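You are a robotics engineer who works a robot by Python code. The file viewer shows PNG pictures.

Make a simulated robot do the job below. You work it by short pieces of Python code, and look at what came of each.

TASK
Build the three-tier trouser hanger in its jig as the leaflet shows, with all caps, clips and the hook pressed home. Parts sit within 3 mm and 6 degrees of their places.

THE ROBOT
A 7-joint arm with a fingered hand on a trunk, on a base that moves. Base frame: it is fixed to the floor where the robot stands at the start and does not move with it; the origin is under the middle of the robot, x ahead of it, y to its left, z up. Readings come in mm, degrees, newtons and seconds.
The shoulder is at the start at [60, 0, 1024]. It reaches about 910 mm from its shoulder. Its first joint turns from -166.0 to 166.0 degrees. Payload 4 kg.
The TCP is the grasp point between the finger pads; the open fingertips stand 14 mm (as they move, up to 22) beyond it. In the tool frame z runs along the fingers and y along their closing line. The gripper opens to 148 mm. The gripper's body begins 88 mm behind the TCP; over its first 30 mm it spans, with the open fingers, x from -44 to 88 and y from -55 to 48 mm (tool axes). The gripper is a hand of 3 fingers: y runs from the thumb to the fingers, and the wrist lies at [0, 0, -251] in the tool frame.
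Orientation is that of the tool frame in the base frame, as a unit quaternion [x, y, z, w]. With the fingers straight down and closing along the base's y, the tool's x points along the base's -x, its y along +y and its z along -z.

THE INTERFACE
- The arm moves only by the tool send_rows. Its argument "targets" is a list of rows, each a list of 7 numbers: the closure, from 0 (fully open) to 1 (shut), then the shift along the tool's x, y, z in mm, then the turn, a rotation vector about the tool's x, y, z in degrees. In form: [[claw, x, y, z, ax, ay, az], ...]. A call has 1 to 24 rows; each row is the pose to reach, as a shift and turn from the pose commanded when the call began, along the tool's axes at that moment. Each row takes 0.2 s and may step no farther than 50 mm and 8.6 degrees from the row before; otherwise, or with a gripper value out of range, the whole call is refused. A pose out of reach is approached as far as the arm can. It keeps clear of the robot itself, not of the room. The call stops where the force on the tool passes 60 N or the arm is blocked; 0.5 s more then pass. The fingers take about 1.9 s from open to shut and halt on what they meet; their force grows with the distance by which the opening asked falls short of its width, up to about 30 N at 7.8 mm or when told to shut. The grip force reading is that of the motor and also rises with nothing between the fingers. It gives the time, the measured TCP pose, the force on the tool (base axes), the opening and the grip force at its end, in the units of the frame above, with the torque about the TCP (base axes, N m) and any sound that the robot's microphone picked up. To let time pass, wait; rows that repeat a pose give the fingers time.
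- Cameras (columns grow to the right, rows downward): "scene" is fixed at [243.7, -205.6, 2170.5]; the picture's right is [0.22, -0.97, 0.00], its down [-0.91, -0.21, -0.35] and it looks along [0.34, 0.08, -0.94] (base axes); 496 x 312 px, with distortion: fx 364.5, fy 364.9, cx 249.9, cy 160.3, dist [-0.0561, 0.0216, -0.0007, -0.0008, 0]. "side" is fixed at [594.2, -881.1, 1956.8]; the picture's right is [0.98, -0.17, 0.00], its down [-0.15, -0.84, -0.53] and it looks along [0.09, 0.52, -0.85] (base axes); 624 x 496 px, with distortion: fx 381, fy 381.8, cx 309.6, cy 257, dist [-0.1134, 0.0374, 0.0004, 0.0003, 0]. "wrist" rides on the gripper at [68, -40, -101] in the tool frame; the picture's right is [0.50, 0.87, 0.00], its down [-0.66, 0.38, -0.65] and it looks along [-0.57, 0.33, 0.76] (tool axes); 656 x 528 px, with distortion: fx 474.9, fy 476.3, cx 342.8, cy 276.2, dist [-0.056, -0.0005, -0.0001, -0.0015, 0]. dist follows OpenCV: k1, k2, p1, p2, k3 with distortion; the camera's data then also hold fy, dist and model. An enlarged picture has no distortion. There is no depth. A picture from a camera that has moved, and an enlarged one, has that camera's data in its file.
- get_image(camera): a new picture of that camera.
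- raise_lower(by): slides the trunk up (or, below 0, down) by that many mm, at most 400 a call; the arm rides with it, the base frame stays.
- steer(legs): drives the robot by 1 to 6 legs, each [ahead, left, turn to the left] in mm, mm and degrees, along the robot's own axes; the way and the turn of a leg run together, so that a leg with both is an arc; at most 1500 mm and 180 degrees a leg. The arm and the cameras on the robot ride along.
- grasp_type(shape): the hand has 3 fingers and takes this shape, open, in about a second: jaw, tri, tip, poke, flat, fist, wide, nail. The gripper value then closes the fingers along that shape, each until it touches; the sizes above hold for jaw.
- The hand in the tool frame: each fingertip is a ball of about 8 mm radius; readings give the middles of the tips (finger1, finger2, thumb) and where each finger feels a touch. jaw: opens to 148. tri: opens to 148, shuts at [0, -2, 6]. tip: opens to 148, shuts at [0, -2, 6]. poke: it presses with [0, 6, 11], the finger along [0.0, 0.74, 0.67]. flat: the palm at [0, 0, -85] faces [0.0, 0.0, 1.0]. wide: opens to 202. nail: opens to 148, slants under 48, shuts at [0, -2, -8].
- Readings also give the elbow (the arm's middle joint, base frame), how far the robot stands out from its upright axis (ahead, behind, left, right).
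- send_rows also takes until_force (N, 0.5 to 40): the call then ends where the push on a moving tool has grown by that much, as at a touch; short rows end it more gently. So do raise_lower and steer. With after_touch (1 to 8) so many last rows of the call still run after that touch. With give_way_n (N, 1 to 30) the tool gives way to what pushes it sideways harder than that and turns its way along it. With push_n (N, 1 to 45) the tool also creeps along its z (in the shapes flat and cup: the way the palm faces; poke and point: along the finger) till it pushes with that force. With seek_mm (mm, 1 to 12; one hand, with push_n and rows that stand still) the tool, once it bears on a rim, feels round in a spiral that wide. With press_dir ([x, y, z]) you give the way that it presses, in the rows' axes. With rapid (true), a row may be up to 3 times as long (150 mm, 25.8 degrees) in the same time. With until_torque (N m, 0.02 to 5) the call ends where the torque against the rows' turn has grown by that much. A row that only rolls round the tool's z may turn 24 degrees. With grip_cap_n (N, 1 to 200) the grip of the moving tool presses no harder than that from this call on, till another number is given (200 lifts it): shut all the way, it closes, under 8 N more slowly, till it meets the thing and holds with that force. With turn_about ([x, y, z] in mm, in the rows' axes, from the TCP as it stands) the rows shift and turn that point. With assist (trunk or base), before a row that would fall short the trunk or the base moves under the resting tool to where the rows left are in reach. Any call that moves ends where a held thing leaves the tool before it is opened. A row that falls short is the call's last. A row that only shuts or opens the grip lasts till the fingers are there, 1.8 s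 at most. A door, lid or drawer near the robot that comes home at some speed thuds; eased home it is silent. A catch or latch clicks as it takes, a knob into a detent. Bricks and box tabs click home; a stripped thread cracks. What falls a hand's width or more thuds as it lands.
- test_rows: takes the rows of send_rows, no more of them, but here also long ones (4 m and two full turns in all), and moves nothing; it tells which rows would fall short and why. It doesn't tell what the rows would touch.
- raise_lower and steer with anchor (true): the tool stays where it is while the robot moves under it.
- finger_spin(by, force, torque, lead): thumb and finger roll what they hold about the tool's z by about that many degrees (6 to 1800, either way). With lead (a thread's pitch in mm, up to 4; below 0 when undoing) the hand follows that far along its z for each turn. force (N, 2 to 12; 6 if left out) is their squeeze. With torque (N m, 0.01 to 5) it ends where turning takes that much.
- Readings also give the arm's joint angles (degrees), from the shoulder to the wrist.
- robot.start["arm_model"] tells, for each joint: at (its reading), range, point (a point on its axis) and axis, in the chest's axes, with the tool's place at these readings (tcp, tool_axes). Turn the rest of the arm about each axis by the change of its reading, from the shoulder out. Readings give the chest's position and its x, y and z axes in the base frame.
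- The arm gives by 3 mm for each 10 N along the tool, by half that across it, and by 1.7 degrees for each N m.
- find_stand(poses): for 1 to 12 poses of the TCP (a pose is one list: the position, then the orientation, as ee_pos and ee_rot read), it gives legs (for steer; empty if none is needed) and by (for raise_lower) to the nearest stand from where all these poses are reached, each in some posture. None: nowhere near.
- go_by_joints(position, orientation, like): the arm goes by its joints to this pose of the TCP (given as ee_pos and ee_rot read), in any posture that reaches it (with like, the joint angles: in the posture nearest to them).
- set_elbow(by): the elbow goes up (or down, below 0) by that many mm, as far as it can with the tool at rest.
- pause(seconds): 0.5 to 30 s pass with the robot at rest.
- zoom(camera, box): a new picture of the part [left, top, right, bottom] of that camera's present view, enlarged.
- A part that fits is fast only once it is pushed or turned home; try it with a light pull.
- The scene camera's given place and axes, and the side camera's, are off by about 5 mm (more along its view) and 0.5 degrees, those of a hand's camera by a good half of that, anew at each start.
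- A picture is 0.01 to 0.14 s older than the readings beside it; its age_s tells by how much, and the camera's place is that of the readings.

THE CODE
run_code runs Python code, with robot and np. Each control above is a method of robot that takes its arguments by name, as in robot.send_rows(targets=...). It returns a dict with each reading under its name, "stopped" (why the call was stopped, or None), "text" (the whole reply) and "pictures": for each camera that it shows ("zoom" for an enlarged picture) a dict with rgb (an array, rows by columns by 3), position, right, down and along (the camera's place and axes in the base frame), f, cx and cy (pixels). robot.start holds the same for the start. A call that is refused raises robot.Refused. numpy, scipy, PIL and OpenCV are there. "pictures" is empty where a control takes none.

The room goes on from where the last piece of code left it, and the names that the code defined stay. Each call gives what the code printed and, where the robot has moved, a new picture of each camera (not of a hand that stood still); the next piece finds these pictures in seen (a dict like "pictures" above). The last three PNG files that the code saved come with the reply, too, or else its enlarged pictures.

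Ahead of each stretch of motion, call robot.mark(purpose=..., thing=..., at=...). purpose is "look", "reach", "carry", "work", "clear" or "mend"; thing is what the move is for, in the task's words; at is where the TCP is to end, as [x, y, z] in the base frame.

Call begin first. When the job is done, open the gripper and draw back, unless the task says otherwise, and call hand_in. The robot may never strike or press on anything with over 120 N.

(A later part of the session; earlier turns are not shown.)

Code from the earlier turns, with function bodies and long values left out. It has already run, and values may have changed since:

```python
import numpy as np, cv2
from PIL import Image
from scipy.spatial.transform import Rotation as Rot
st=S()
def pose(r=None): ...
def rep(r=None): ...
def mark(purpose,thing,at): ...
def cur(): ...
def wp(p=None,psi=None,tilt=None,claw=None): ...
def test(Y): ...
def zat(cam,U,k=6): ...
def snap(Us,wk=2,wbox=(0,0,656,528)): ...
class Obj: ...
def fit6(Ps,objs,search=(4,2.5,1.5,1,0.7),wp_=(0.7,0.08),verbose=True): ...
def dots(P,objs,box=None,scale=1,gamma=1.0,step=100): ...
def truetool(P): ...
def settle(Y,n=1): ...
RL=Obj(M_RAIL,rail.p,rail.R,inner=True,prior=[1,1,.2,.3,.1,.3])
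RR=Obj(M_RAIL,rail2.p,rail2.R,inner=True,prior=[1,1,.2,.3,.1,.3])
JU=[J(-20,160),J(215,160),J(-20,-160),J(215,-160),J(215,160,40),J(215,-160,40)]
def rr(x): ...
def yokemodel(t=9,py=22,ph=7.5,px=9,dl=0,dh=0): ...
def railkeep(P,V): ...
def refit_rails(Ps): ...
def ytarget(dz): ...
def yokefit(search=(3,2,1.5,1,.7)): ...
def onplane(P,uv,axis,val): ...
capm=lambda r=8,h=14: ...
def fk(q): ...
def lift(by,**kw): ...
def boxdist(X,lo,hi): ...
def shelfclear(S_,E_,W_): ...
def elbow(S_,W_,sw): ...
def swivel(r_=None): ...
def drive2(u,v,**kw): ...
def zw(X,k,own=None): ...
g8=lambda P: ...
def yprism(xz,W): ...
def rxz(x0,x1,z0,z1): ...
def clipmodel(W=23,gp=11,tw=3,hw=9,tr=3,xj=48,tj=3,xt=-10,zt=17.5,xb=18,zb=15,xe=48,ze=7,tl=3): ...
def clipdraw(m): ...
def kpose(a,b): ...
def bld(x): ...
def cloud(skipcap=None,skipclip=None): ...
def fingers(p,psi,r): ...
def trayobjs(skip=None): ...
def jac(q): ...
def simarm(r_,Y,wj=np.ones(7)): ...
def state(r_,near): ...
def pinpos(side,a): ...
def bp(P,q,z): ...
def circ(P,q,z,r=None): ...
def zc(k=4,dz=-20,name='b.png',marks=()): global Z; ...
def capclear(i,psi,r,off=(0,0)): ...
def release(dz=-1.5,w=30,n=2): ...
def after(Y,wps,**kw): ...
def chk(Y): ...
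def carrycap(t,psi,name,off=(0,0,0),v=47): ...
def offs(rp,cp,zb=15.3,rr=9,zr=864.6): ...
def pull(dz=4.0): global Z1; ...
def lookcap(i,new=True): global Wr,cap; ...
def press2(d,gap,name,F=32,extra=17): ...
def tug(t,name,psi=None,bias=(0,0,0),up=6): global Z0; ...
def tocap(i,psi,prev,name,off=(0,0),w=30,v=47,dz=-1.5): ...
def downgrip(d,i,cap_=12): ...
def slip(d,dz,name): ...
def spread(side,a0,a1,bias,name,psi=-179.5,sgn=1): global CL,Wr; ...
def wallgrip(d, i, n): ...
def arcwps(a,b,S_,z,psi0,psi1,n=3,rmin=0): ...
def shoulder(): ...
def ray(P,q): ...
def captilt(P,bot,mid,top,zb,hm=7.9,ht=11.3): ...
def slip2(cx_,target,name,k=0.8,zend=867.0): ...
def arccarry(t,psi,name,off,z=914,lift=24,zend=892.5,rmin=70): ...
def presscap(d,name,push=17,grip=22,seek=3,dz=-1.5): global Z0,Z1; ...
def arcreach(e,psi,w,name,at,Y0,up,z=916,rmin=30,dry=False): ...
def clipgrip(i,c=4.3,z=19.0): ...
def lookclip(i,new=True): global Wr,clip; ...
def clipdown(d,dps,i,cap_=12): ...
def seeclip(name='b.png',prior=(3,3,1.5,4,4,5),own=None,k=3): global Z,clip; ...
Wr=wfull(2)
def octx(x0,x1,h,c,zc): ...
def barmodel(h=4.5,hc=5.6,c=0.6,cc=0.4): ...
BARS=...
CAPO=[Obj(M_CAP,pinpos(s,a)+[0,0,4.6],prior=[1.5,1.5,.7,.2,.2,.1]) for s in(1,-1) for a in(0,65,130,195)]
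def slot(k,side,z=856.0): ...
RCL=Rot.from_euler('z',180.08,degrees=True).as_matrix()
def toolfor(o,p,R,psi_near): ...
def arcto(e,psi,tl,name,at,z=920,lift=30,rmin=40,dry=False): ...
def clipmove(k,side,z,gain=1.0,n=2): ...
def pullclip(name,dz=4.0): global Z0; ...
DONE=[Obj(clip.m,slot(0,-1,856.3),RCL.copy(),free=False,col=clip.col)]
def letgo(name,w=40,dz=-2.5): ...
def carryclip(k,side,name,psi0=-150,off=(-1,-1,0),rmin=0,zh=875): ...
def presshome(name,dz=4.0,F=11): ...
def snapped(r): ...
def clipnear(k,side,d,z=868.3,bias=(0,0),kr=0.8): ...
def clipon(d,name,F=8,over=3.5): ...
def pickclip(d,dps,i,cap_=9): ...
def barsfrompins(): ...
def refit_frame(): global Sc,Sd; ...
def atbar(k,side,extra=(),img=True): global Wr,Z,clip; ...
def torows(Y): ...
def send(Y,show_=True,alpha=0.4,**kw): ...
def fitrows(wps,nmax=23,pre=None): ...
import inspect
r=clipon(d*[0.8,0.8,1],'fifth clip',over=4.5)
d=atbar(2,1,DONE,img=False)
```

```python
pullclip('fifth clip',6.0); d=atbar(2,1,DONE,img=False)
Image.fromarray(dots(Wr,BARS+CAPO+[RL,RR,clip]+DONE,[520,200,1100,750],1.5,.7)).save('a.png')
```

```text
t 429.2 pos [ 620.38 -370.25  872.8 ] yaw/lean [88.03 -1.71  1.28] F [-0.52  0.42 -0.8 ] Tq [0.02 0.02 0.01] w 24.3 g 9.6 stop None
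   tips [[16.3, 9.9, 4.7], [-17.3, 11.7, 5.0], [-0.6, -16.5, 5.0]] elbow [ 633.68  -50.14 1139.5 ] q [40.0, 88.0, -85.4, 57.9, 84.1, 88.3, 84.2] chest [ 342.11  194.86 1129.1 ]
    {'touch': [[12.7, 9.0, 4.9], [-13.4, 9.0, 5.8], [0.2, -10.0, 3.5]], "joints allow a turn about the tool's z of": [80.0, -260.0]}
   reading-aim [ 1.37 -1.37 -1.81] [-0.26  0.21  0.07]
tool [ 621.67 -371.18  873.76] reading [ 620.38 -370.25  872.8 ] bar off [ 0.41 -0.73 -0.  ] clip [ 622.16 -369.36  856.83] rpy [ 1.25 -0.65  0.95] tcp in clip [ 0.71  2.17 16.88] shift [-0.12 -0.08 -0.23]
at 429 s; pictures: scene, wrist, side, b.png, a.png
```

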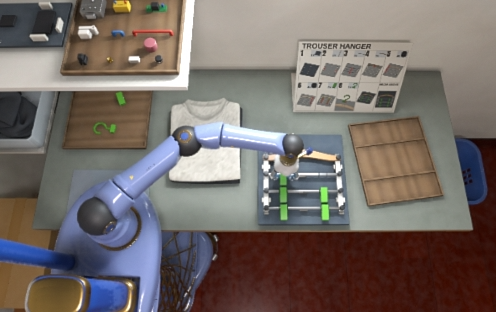

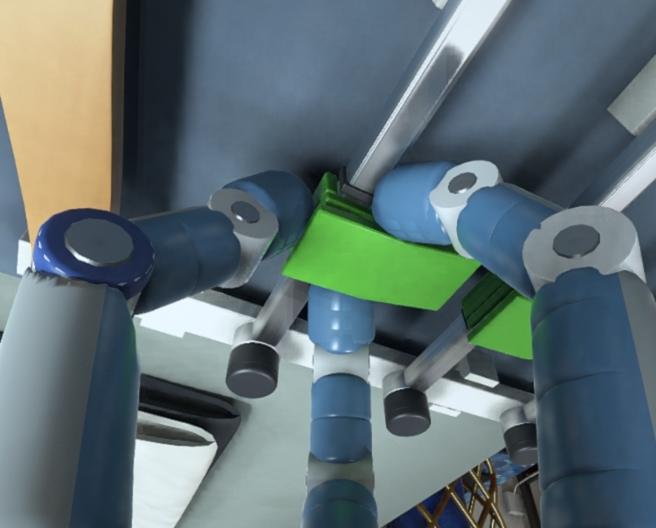

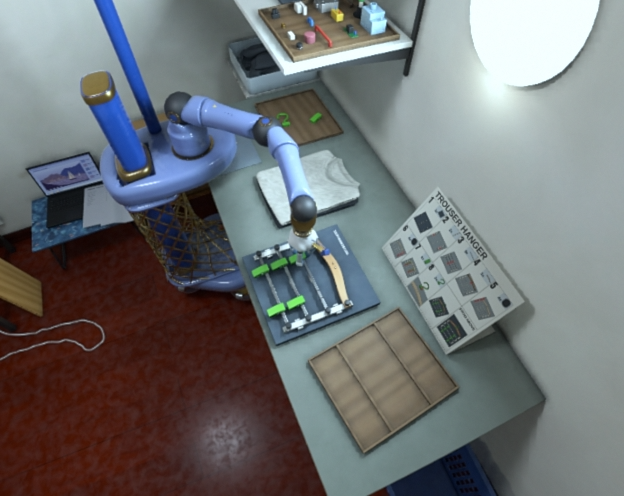

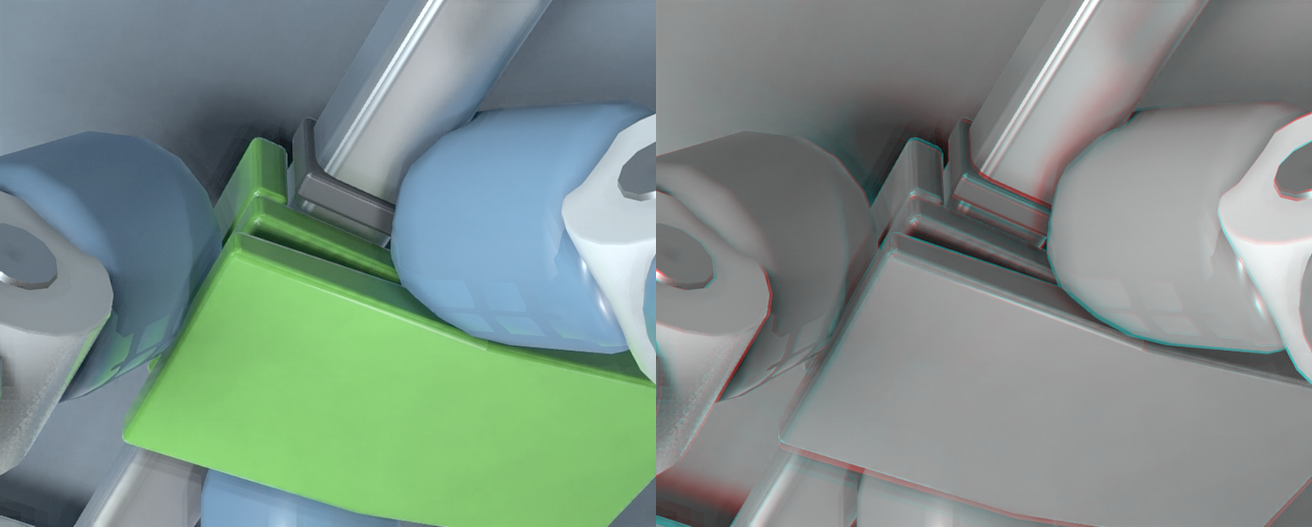

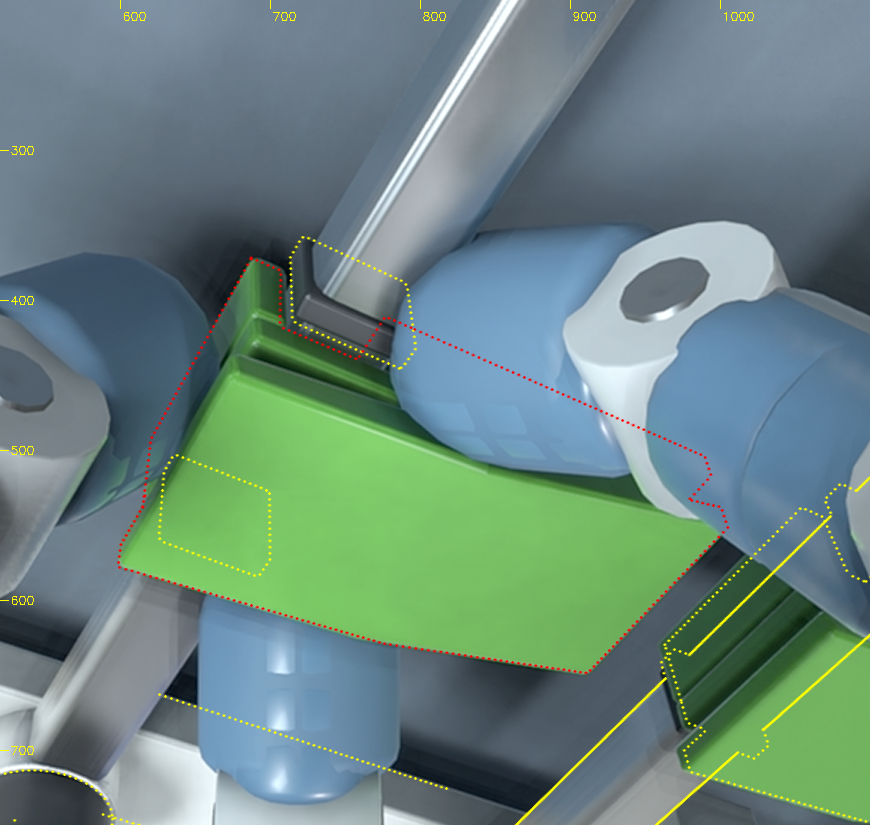

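```python
pullclip('fifth clip',2.2); print(st.r.get('heard')); d=atbar(2,1,DONE,img=False)
```

```text
t 429.9 pos [ 619.41 -370.03  875.4 ] yaw/lean [88.03 -1.55  1.26] F [ 0.2  -0.04 -2.5 ] Tq [ 0.04 -0.01  0.04] w 24.3 g 10.2 stop None
   tips [[16.3, 9.9, 4.7], [-17.3, 11.7, 5.0], [-0.6, -16.5, 5.0]] elbow [ 634.66  -49.44 1140.3 ] q [40.0, 87.8, -85.4, 57.8, 84.0, 88.4, 84.3] chest [ 342.11  194.86 1129.1 ]
    {'touch': [[13.4, 10.6, 5.3], [-13.2, 9.3, 6.2], [0.0, -9.7, 4.3]], "joints allow a turn about the tool's z of": [80.0, -260.0]}
   reading-aim [ 0.39 -1.15 -1.41] [-0.28  0.05  0.07]
None
tool [ 621.83 -371.7   875.09] reading [ 619.41 -370.03  875.4 ] bar off [ 0.24 -0.63 -0.  ] clip [ 622.33 -369.76  857.95] rpy [ 0.93 -0.36  0.87] tcp in clip [ 0.63  2.21 17.1 ] shift [-0.45  0.41 -1.35]
at 430 s; pictures: scene, wrist, side, b.png
```

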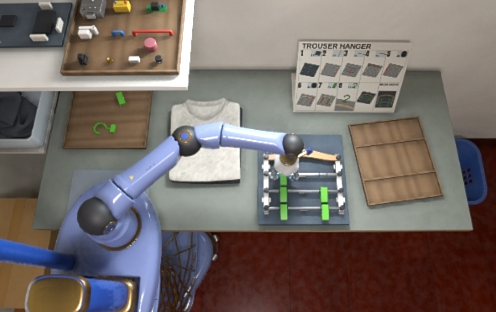

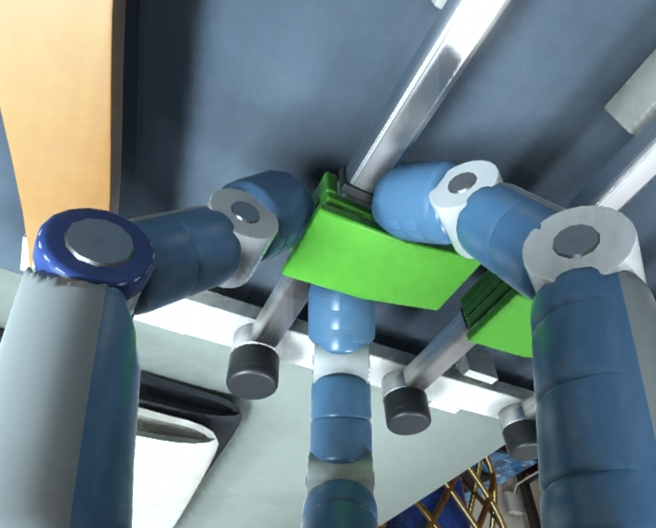

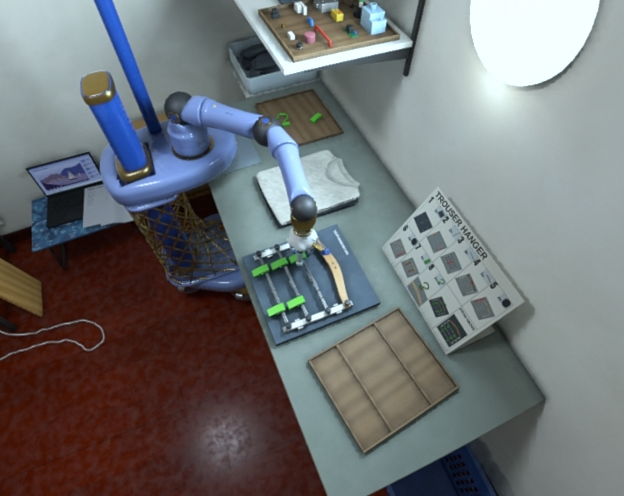

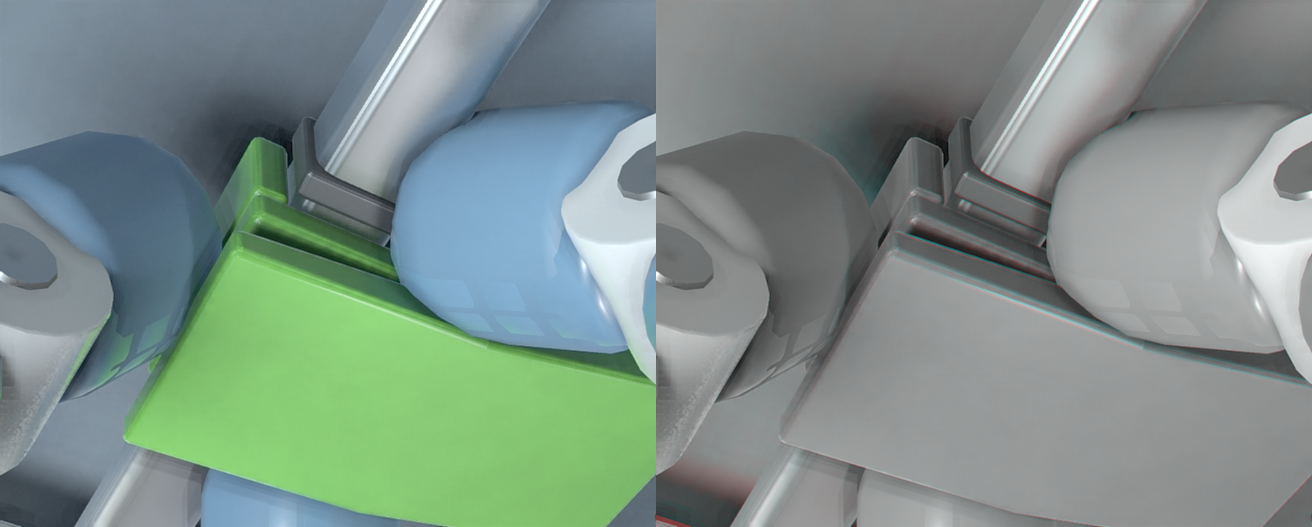

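```python
DONE.append(Obj(clip.m,slot(2,1,856.7),RCL.copy(),free=False,col=clip.col))
p,R=pose(); st.cmd=(p+[0,0,.5],R)
Y0=letgo('fifth clip',dz=-2.5)
g,yaw=clipgrip(1,c=3); print(g,yaw)
Y=arcreach(g+[-3,.5,24],-126.8,40,'sixth clip',g,Y0,912,rmin=20,dry=True); test(Y)
```

```text
heard None
[972.59 301.86 844.7 ] -156.82600197436562
rows 24 end q [-45.52  84.75 -80.75  71.72  82.06  82.91  11.31] j7 range 11.31347175340285 84.02846027676777 min clear 74.97778282490962 min swivel 79.41341191227215
{'rapid': True}
every row is in reach
fingertips at the last pose, as now bent (base frame): [[903.0, 524.0, 866.0], [883.0, 481.0, 866.0], [854.0, 520.0, 867.0]]
at 431 s; pictures: scene, wrist, side
```

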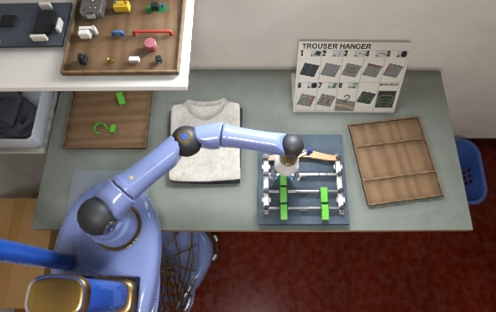

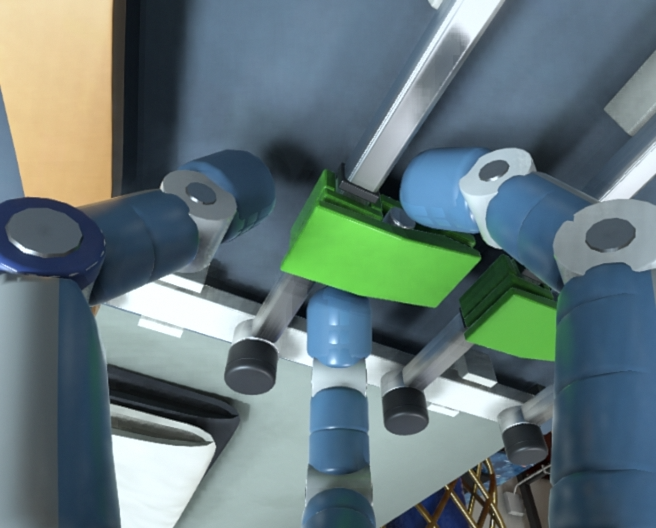

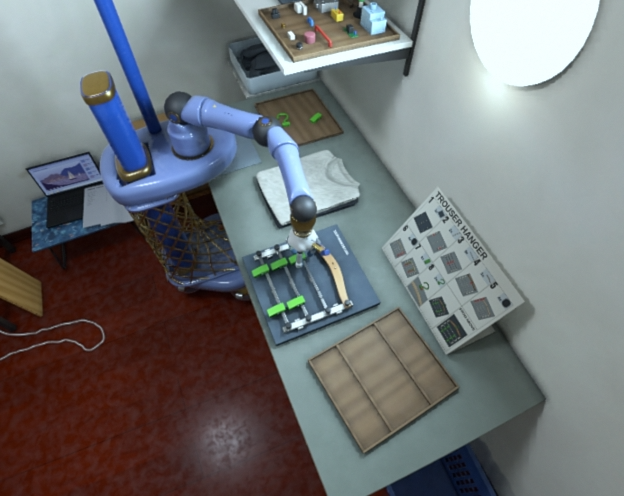

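```python
print(pose()[0],cur(),Y0)
r=arcreach(g+[-3,.5,24],-126.8,40,'sixth clip',g,Y0,912,rmin=20)
d,dps=lookclip(1)
```

```text
[ 621.01 -369.26  873.8 ] [ 619.41 -370.03  873.4  -271.99    1.26    1.55    0.73] [[ 619.41 -370.03  887.4  -271.99    1.26    1.55    0.73]]
rows 24 end q [-45.52  84.75 -80.75  71.72  82.06  82.91  11.31] j7 range 11.31347175340285 84.02846027676777 min clear 74.97778282490962 min swivel 79.41341191227215
{'rapid': True}
t 436.5 pos [969.39 299.61 872.4 ] yaw/lean [-126.69   -0.11   -0.04] F [-0.72  0.88  0.4 ] Tq [-0.01  0.02  0.05] w 41.6 g 0.1 stop None
   tips [[23.5, 13.9, 5.7], [-24.2, 14.2, 6.7], [0.8, -28.0, 4.7]] elbow [ 663.59  406.46 1151.1 ] q [-45.4, 84.6, -81.5, 71.6, 82.0, 83.9, 11.1] chest [ 341.94  193.66 1127.  ]
    {"joints allow a turn about the tool's z of": [160.0, -180.0]}
   reading-aim [-0.21 -2.75  3.7 ] [-0.04  0.11  0.11]
tool [972.16 299.88 871.76] [-126.65   -0.14   -0.06] clip [975.36 303.01 825.7 ] -157.1 shift [ -0.75   1.45 -27.06] dpsi -0.46
at 437 s; pictures: scene, wrist, side, a.png
```

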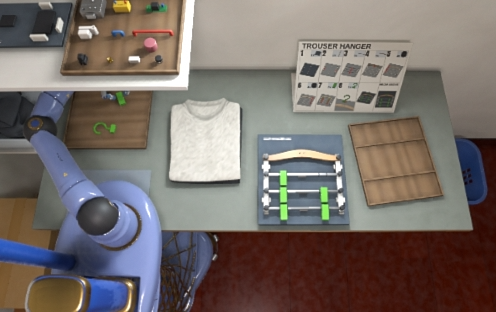

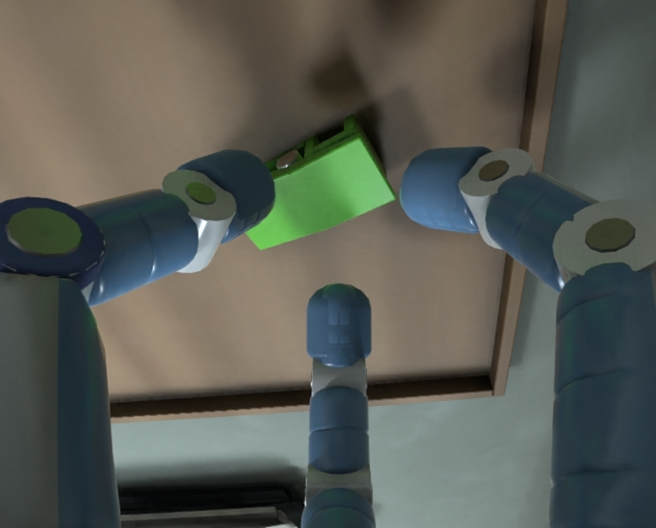

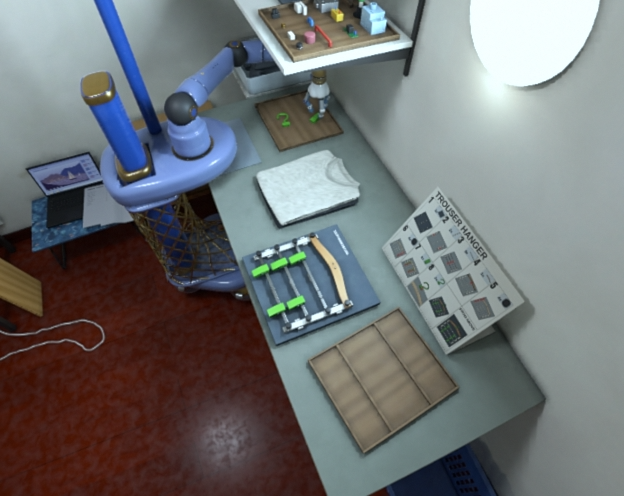

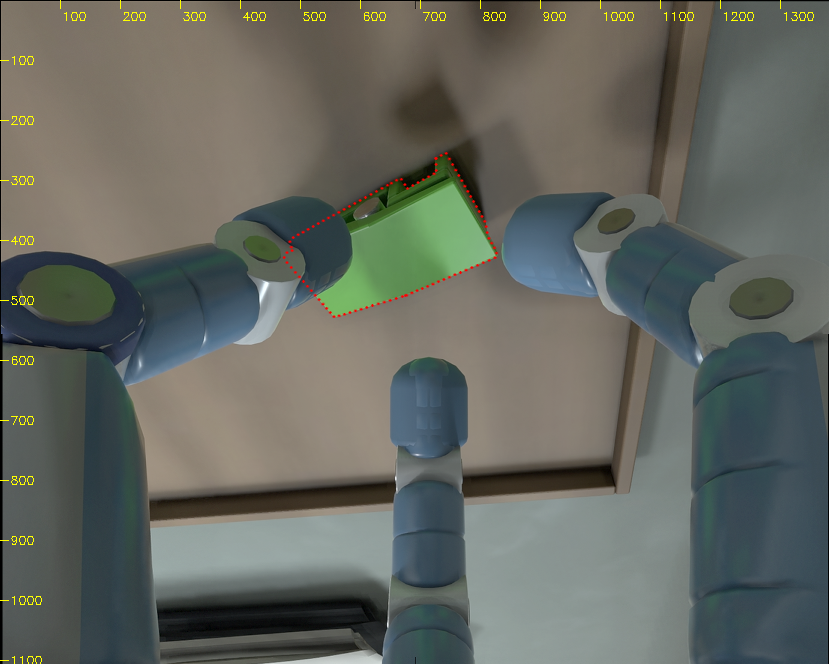

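```python
ok=pickclip(d+[0.6,-1.0,1.3],dps,1,10); print(ok, pose()[0], clip.p, clip.rel[1].T@-clip.rel[0])
```

```text
t 439.6 pos [970.76 302.07 847.  ] yaw/lean [-127.2    -0.25    0.03] F [-0.95  0.32  0.8 ] Tq [ 0.    0.02 -0.05] w 28.6 g 10.1 stop None
   tips [[15.0, 9.6, 3.7], [-16.3, 9.8, 4.8], [-0.2, -21.0, 5.1]] elbow [ 664.61  405.51 1142.  ] q [-45.0, 86.3, -79.5, 70.9, 82.9, 81.6, 12.2] chest [ 341.89  193.88 1127.  ]
    {'mean force': [-0.28, -0.05, 0.35], 'touch': [[11.1, 6.0, 1.4], [-12.8, 5.0, 4.4], [-2.9, -16.7, 5.0]], "joints allow a turn about the tool's z of": [160.0, -180.0]}
clip [972.68 302.79 828.45] rpy [  -1.7     2.88 -157.07] tcp in clip [ 0.67  0.05 18.77]
clip [972.67 302.8  828.46] rpy [  -1.76    2.88 -157.07] tcp in clip [ 0.67  0.04 18.77]
True [970.76 302.07 847.  ] [972.67 302.8  828.46] [ 0.67  0.04 18.77]
at 440 s; pictures: scene, wrist, side, b.png
```

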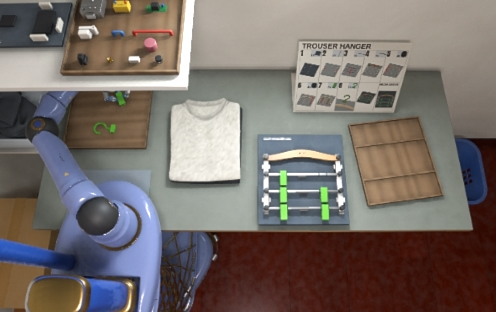

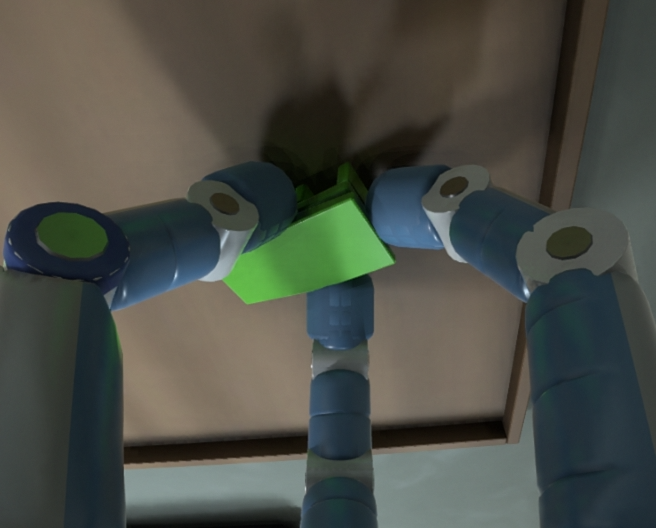

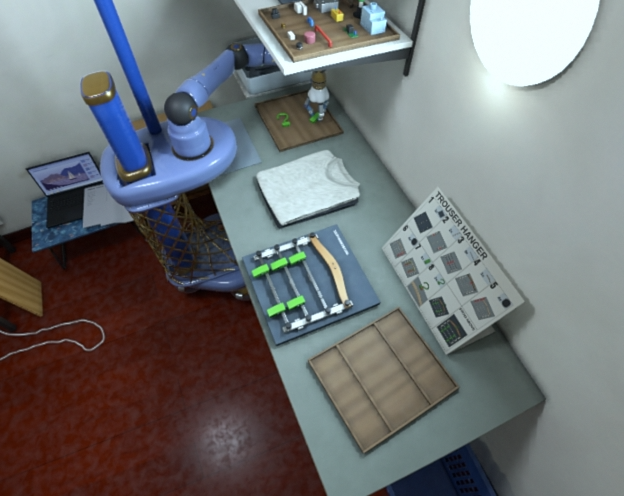

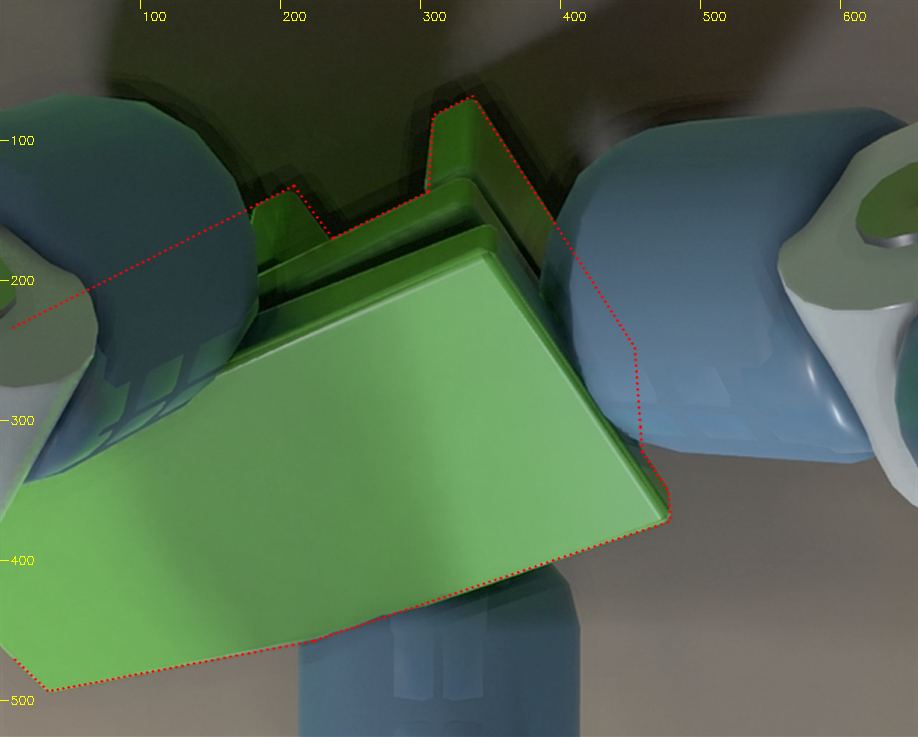

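```python
x=cur(); pt,psi,tl=toolfor(clip,slot(2,-1,875),RCL,-150); print(pt,psi,tl)
mark('carry','sixth clip',pt-[0,0,19])
Y=np.array([np.r_[x[:3]+[0,0,s],x[3:]] for s in (10,30,55)])
send(Y,show_=False)
drive2(343,55); rep()
br=cur()[:3]-pose()[0]
Y=arcto(pt+[-1,-1,0],psi,tl,'sixth clip',pt,rmin=30,lift=14,dry=True); test(Y)
```

```text
[ 621.31 -518.46  893.77] -150.15169135989657 [-1.7   3.12]
leg [   3.82 -137.63    0.  ]
t 442.4 pos [974.7  156.24 902.3 ] yaw/lean [-127.7     0.07    0.15] F [-0.57  0.64  0.1 ] Tq [ 0.01  0.02 -0.01] w 27.7 g 9.9 stop None
   tips [[15.4, 8.0, 5.1], [-16.4, 9.5, 4.7], [0.4, -21.9, 4.9]] elbow [ 667.61  266.45 1166.8 ] q [-45.5, 81.7, -83.0, 71.4, 80.0, 86.1, 12.0] chest [ 345.26   55.55 1124.5 ]
    {'touch': [[9.6, 4.5, 1.9], [-14.3, 3.9, 5.1], [-3.1, -16.4, 4.8]]}
base at [344.41  53.59   0.  ] -0.8999999999999986 swivel/clear (np.float64(79.52973663794252), np.float64(122.11198424862857))
t 442.4 pos [974.7  156.24 902.3 ] yaw/lean [-127.7     0.07    0.15] F [-0.57  0.64  0.1 ] Tq [ 0.01  0.02 -0.01] w 27.7 g 9.9 stop None
   tips [[15.4, 8.0, 5.1], [-16.4, 9.5, 4.7], [0.4, -21.9, 4.9]] elbow [ 667.61  266.45 1166.8 ] q [-45.5, 81.7, -83.0, 71.4, 80.0, 86.1, 12.0] chest [ 345.26   55.55 1124.5 ]
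    {'touch': [[9.6, 4.5, 1.9], [-14.3, 3.9, 5.1], [-3.1, -16.4, 4.8]]}
rows 24 end q [ 39.01  84.2  -83.12  58.46  78.59  85.12 -37.17] j7 range -37.173177537583946 12.046330625540435 min clear 70.07103971177587 min swivel 78.94556404481747
{}
every row is in reach
fingertips at the last pose, as now bent (base frame): [[735.0, -366.0, 889.0], [713.0, -387.0, 891.0], [703.0, -354.0, 890.0]]
at 442 s; pictures: scene, wrist, side
```

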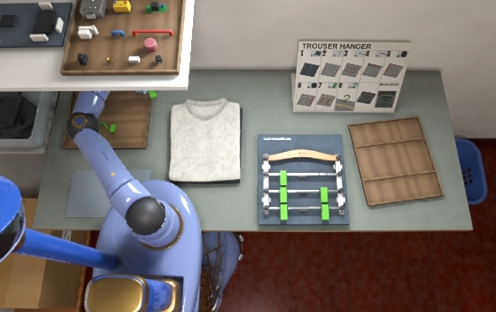

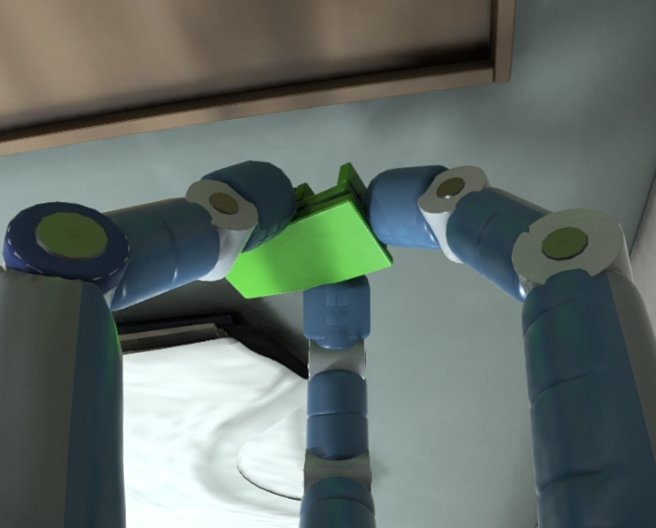

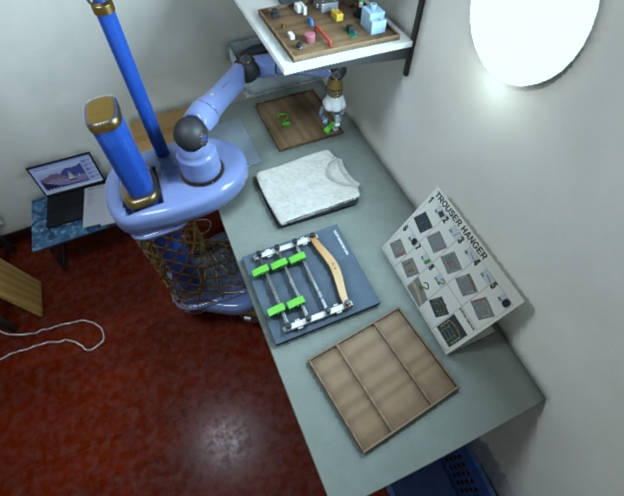

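```python
pt0,Rt0=truetool(zw(pose()[0],3)); clip.p=pt0+Rt0@clip.rel[0]; clip.R=Rt0@clip.rel[1]
seeclip(prior=(2,2,1,4,4,5),name=None)
pt,psi,tl=toolfor(clip,slot(2,-1,875),RCL,-150); print(pt,psi,tl)
x=cur(); e=pt+[-1.5,-0.5,0]
W_=arcwps(x,e,shoulder(),920,x[3],psi,4,30); W_[0][0][2]=912
Y,kw=fitrows(W_+[wp(e,psi,tl)],23); Y=settle(Y); chk(Y); print(kw)
mark('carry','sixth clip',pt-[0,0,19]); r=send(Y,**kw)
refit_frame(); d=atbar(2,-1,DONE)
```

```text
clip [976.54 157.8  884.12] rpy [  -1.84    6.13 -158.3 ] tcp in clip [-0.09  0.05 18.84]
[ 622.07 -518.47  893.84] -149.4002634496355 [-1.76  6.08]
rows 24 end q [ 38.74  85.05 -84.22  56.49  76.8   85.63 -35.72] j7 range -36.49127415803908 9.688614839879678 min clear 69.61867905887657 min swivel 78.89218009311071
{}
t 447.6 pos [ 618.28 -520.56  894.6 ] yaw/lean [-149.51   -6.07   -1.99] F [0.49 0.81 0.7 ] Tq [0.01 0.01 0.03] w 28.0 g 6.9 stop None
   tips [[15.4, 8.1, 5.5], [-16.4, 9.5, 4.7], [0.4, -21.9, 4.9]] elbow [ 642.41 -185.16 1149.5 ] q [38.8, 85.3, -84.6, 56.6, 77.2, 85.7, -35.9] chest [ 344.37   56.17 1126.3 ]
    {'touch': [[11.2, 5.6, 1.8], [-12.4, 4.6, 4.9], [-2.6, -16.9, 4.8]], "joints allow a turn about the tool's z of": [200.0, -140.0]}
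   reading-aim [-2.28 -1.6   0.76] [-0.25 -0.01 -0.02]
rails [ 589.19 -306.42  856.21] [ 589.67 -582.14  855.9 ]
tool [ 621.93 -518.13  895.45] reading [ 618.28 -520.56  894.6 ] bar off [-0.11 -0.33  0.04] clip [ 621.99 -518.1   876.06] rpy [ 0.64 -0.92  1.17] tcp in clip [ 0.37  0.25 19.38] shift [ -0.04  -1.52 -19.46]
at 448 s; pictures: scene, wrist, side, a.png
```

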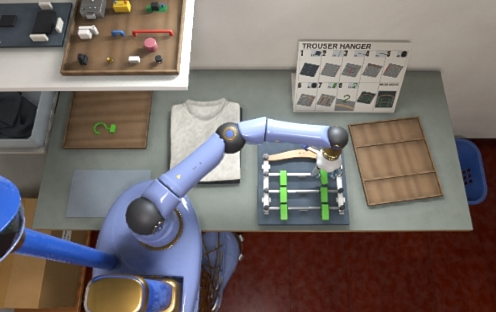

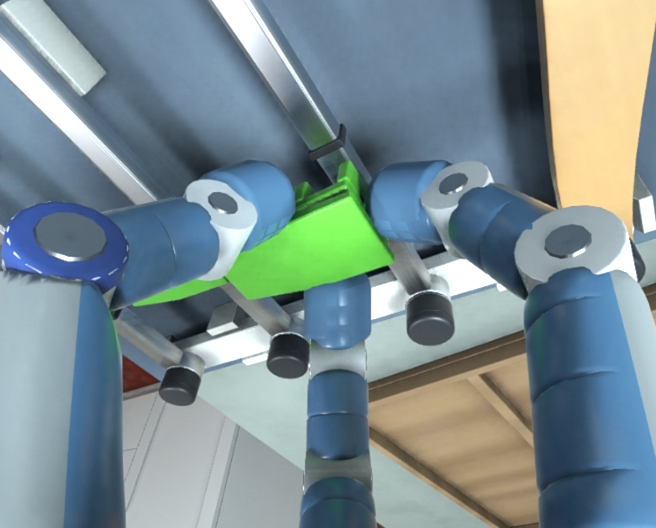

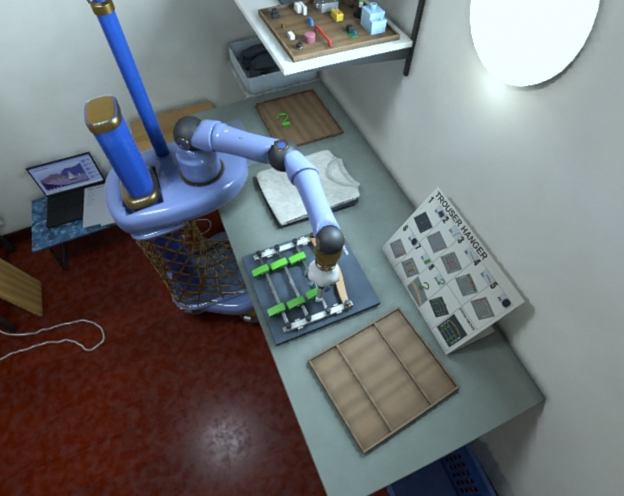

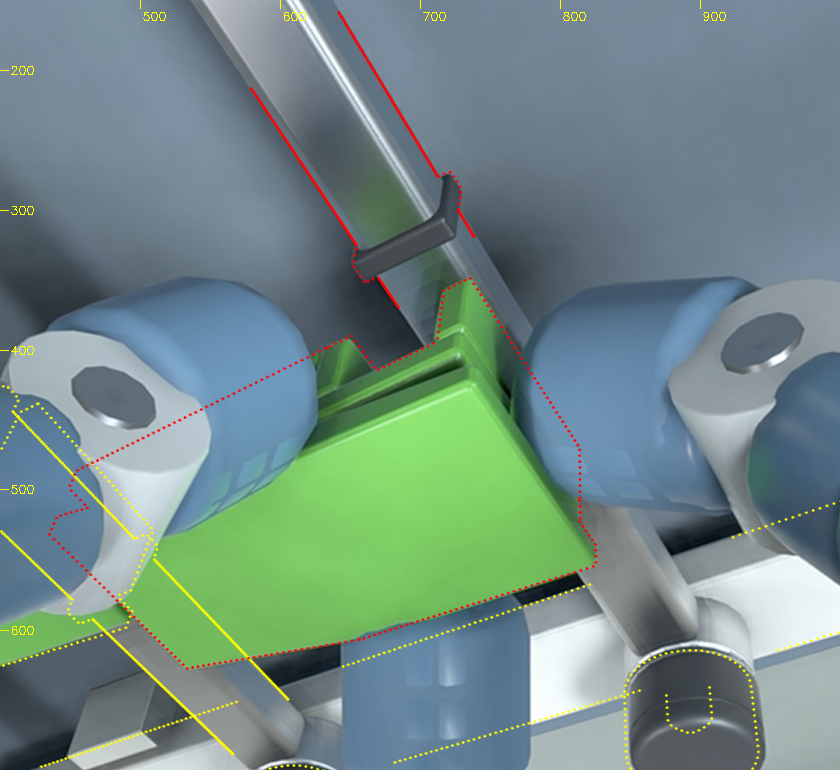

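```python
d=clipnear(2,-1,d,z=868.8,bias=(-1.0,-0.6))
```

```text
F [-0.9, 0.0, -0.4] None
tool [ 623.26 -518.83  888.81] reading [ 620.37 -520.42  887.4 ] bar off [-0.05 -0.47  0.04] clip [ 623.35 -518.72  869.32] rpy [-0.14 -1.18 -0.26] tcp in clip [ 0.49  0.07 19.48] shift [ -1.34  -1.05 -12.72]
at 448 s; pictures: scene, wrist, side, a.png
```

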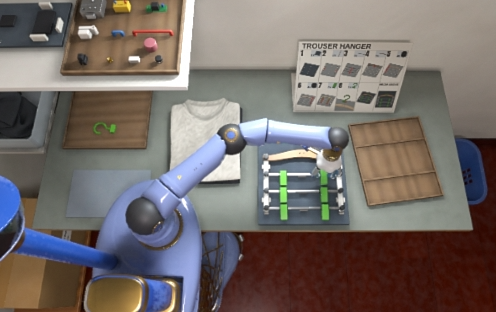

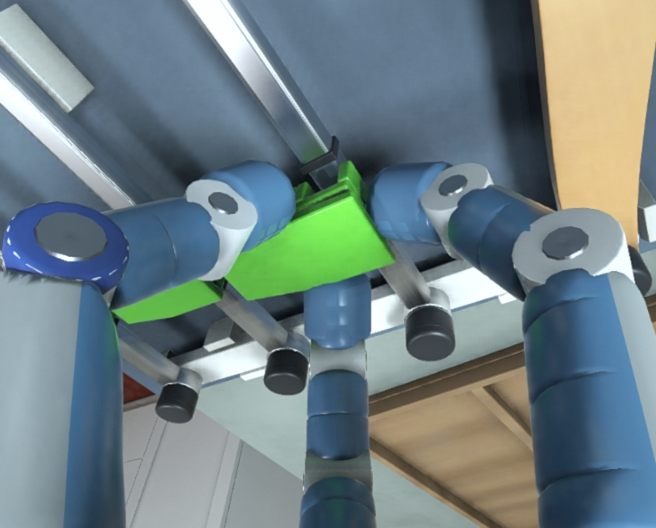

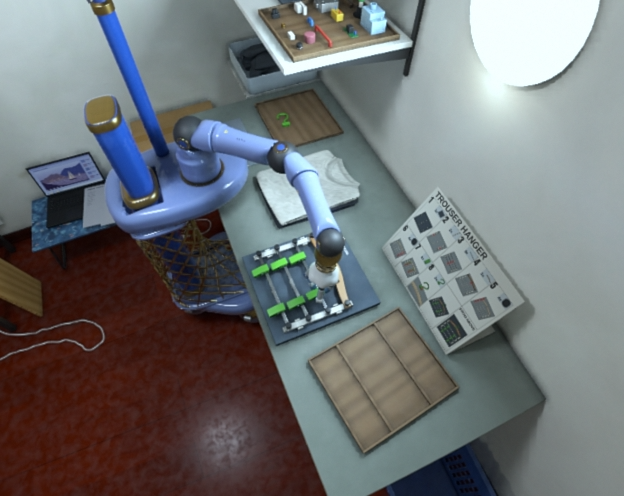

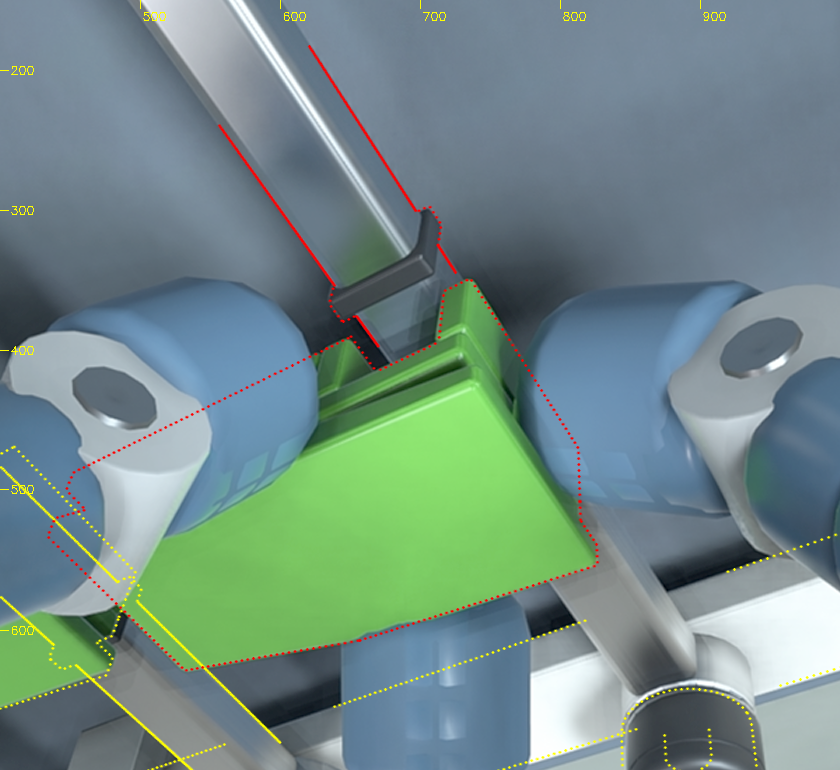

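```python
r=clipon(d*[0.95,0.9,1],'sixth clip',over=4.5); print(r.get('heard'),r['stopped'],r['ft_force'])
d=atbar(2,-1,DONE)
```

```text
t 450.6 pos [ 617.24 -520.64  878.8 ] yaw/lean [-150.39   -5.6    -1.3 ] F [-1.19  0.17  2.8 ] Tq [ 0.02 -0.    0.  ] w 28.5 g 9.9 stop stopped in row 9: the force on the tool changed by as much as was asked; the commanded pose now lies on the row's line, as far along as the tool got
   tips [[14.8, 7.8, 3.4], [-16.4, 9.5, 4.7], [0.0, -21.5, 5.3]] elbow [ 639.3  -191.23 1143.8 ] q [39.8, 86.1, -83.0, 55.8, 77.4, 84.6, -34.9] chest [ 344.24   56.5  1126.2 ]
    {'touch': [[8.9, 5.7, 5.7], [-13.9, 4.1, 4.5], [-3.1, -16.2, 4.8]], "joints allow a turn about the tool's z of": [200.0, -140.0], 'stopped in row 9': "the force on the tool changed by as much as was asked; the commanded pose now lies on the row's line, as far along as the tool got"}
None stopped in row 9: the force on the tool changed by as much as was asked; the commanded pose now lies on the row's line, as far along as the tool got [-1.2, -0.1, 2.8]
tool [ 618.61 -520.63  878.51] reading [ 617.24 -520.64  878.8 ] bar off [-0.04 -0.8   0.02] clip [ 619.19 -521.56  859.62] rpy [-3.97  6.95 -2.7 ] tcp in clip [-1.67 -2.2  18.73] shift [ 2.83  1.47 -3.02]
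at 451 s; pictures: scene, wrist, side, a.png
```

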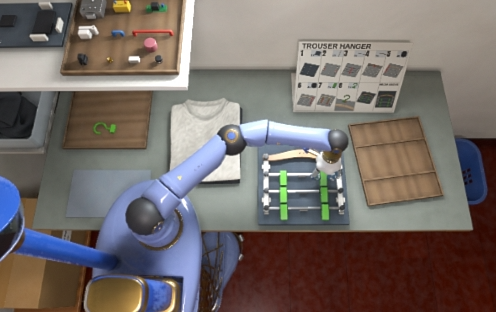

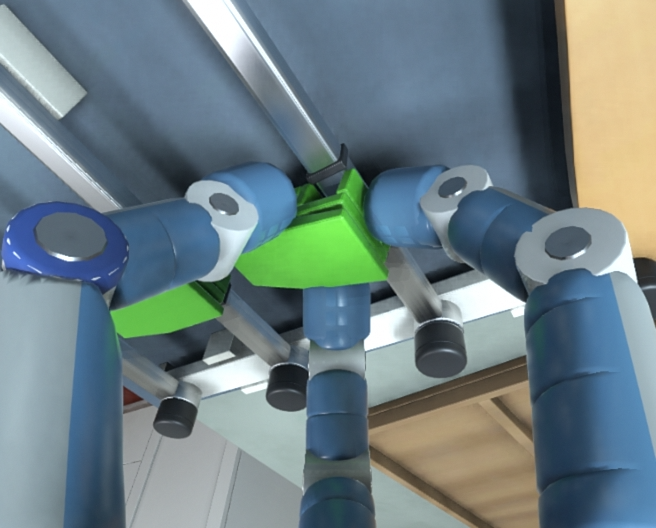

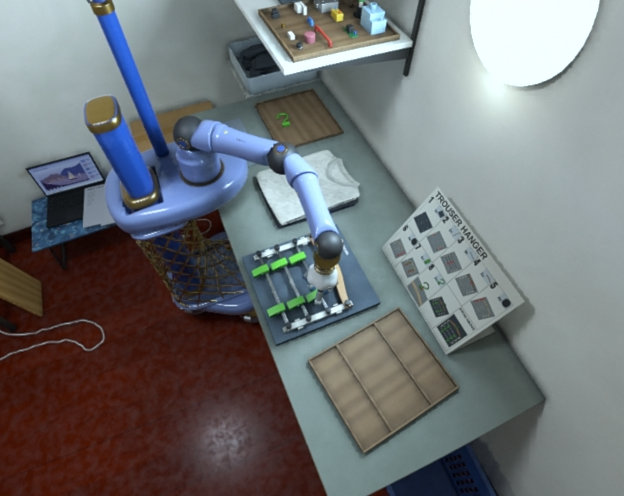

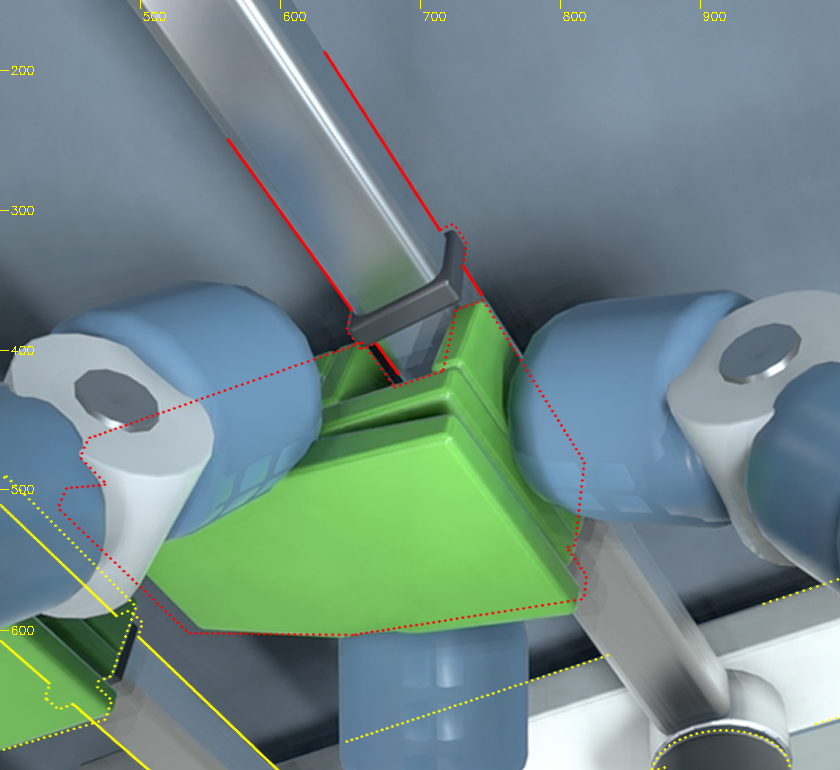

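```python
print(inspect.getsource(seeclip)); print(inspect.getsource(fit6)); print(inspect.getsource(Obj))
Wr.cam='w'
best=[]
for pit in (10,16,22):
    c=Obj(clip.m,clip.p.copy()+[0,0,2],RCL@Rot.from_euler('xyz',[-3,pit,-3],degrees=True).as_matrix(),prior=[4,4,4,8,8,8],col=clip.col)
    fit6([Wr],[c],search=(4,3,2,1.5,1,.7,.5),verbose=False)
    print(pit,c.p,Rot.from_matrix(RCL.T@c.R).as_euler('xyz',degrees=True)); best.append(c)
Wr.cam='wrist'
Image.fromarray(np.hstack([dots(Wr,[c],[400,250,900,680],1.3,.7) for c in best[:3:2]])).save('a.png')
snap(JU,0)
z1=zat('side',[610,-520,865],5) if False else None
```

```text
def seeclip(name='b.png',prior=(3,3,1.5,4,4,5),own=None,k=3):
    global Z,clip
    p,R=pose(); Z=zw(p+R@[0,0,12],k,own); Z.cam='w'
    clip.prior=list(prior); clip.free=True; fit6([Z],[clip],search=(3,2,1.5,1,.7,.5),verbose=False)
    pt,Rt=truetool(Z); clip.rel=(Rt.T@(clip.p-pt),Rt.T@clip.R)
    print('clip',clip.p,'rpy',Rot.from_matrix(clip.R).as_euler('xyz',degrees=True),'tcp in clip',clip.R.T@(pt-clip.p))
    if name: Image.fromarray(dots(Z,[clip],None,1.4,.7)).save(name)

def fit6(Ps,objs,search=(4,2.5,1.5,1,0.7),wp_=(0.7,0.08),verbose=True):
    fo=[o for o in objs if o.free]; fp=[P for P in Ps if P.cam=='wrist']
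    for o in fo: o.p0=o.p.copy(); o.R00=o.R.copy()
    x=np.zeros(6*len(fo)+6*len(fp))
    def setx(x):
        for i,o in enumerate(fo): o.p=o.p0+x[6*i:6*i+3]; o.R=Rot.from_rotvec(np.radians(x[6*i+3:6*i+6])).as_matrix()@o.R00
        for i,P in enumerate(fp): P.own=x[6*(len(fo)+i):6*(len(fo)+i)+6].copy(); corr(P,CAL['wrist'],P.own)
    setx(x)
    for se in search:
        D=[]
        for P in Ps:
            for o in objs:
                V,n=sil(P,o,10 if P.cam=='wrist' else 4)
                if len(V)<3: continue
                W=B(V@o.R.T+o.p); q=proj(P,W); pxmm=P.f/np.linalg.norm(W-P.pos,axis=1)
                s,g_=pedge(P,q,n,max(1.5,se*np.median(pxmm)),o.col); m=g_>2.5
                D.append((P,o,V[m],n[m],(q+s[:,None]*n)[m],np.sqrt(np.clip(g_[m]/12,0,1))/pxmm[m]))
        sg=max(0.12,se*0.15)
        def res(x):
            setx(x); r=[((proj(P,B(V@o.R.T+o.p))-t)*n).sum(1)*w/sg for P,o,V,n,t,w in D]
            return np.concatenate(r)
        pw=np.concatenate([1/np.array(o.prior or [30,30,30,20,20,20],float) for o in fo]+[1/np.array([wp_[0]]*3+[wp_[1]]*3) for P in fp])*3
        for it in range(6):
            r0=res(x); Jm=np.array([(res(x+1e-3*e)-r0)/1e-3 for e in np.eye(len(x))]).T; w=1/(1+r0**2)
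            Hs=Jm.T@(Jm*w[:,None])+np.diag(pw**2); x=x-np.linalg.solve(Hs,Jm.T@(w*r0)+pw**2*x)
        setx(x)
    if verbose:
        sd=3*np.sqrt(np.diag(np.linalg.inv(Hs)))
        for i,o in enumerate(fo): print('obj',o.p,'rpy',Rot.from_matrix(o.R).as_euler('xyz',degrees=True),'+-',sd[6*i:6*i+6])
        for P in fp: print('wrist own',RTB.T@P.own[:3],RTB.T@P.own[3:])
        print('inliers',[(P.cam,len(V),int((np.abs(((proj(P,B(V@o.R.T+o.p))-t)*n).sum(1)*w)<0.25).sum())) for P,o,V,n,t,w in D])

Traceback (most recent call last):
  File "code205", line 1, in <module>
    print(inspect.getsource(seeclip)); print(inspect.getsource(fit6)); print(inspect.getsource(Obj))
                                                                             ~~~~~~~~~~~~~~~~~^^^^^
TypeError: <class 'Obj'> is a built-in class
at 451 s; pictures: none, as the robot has not moved
```

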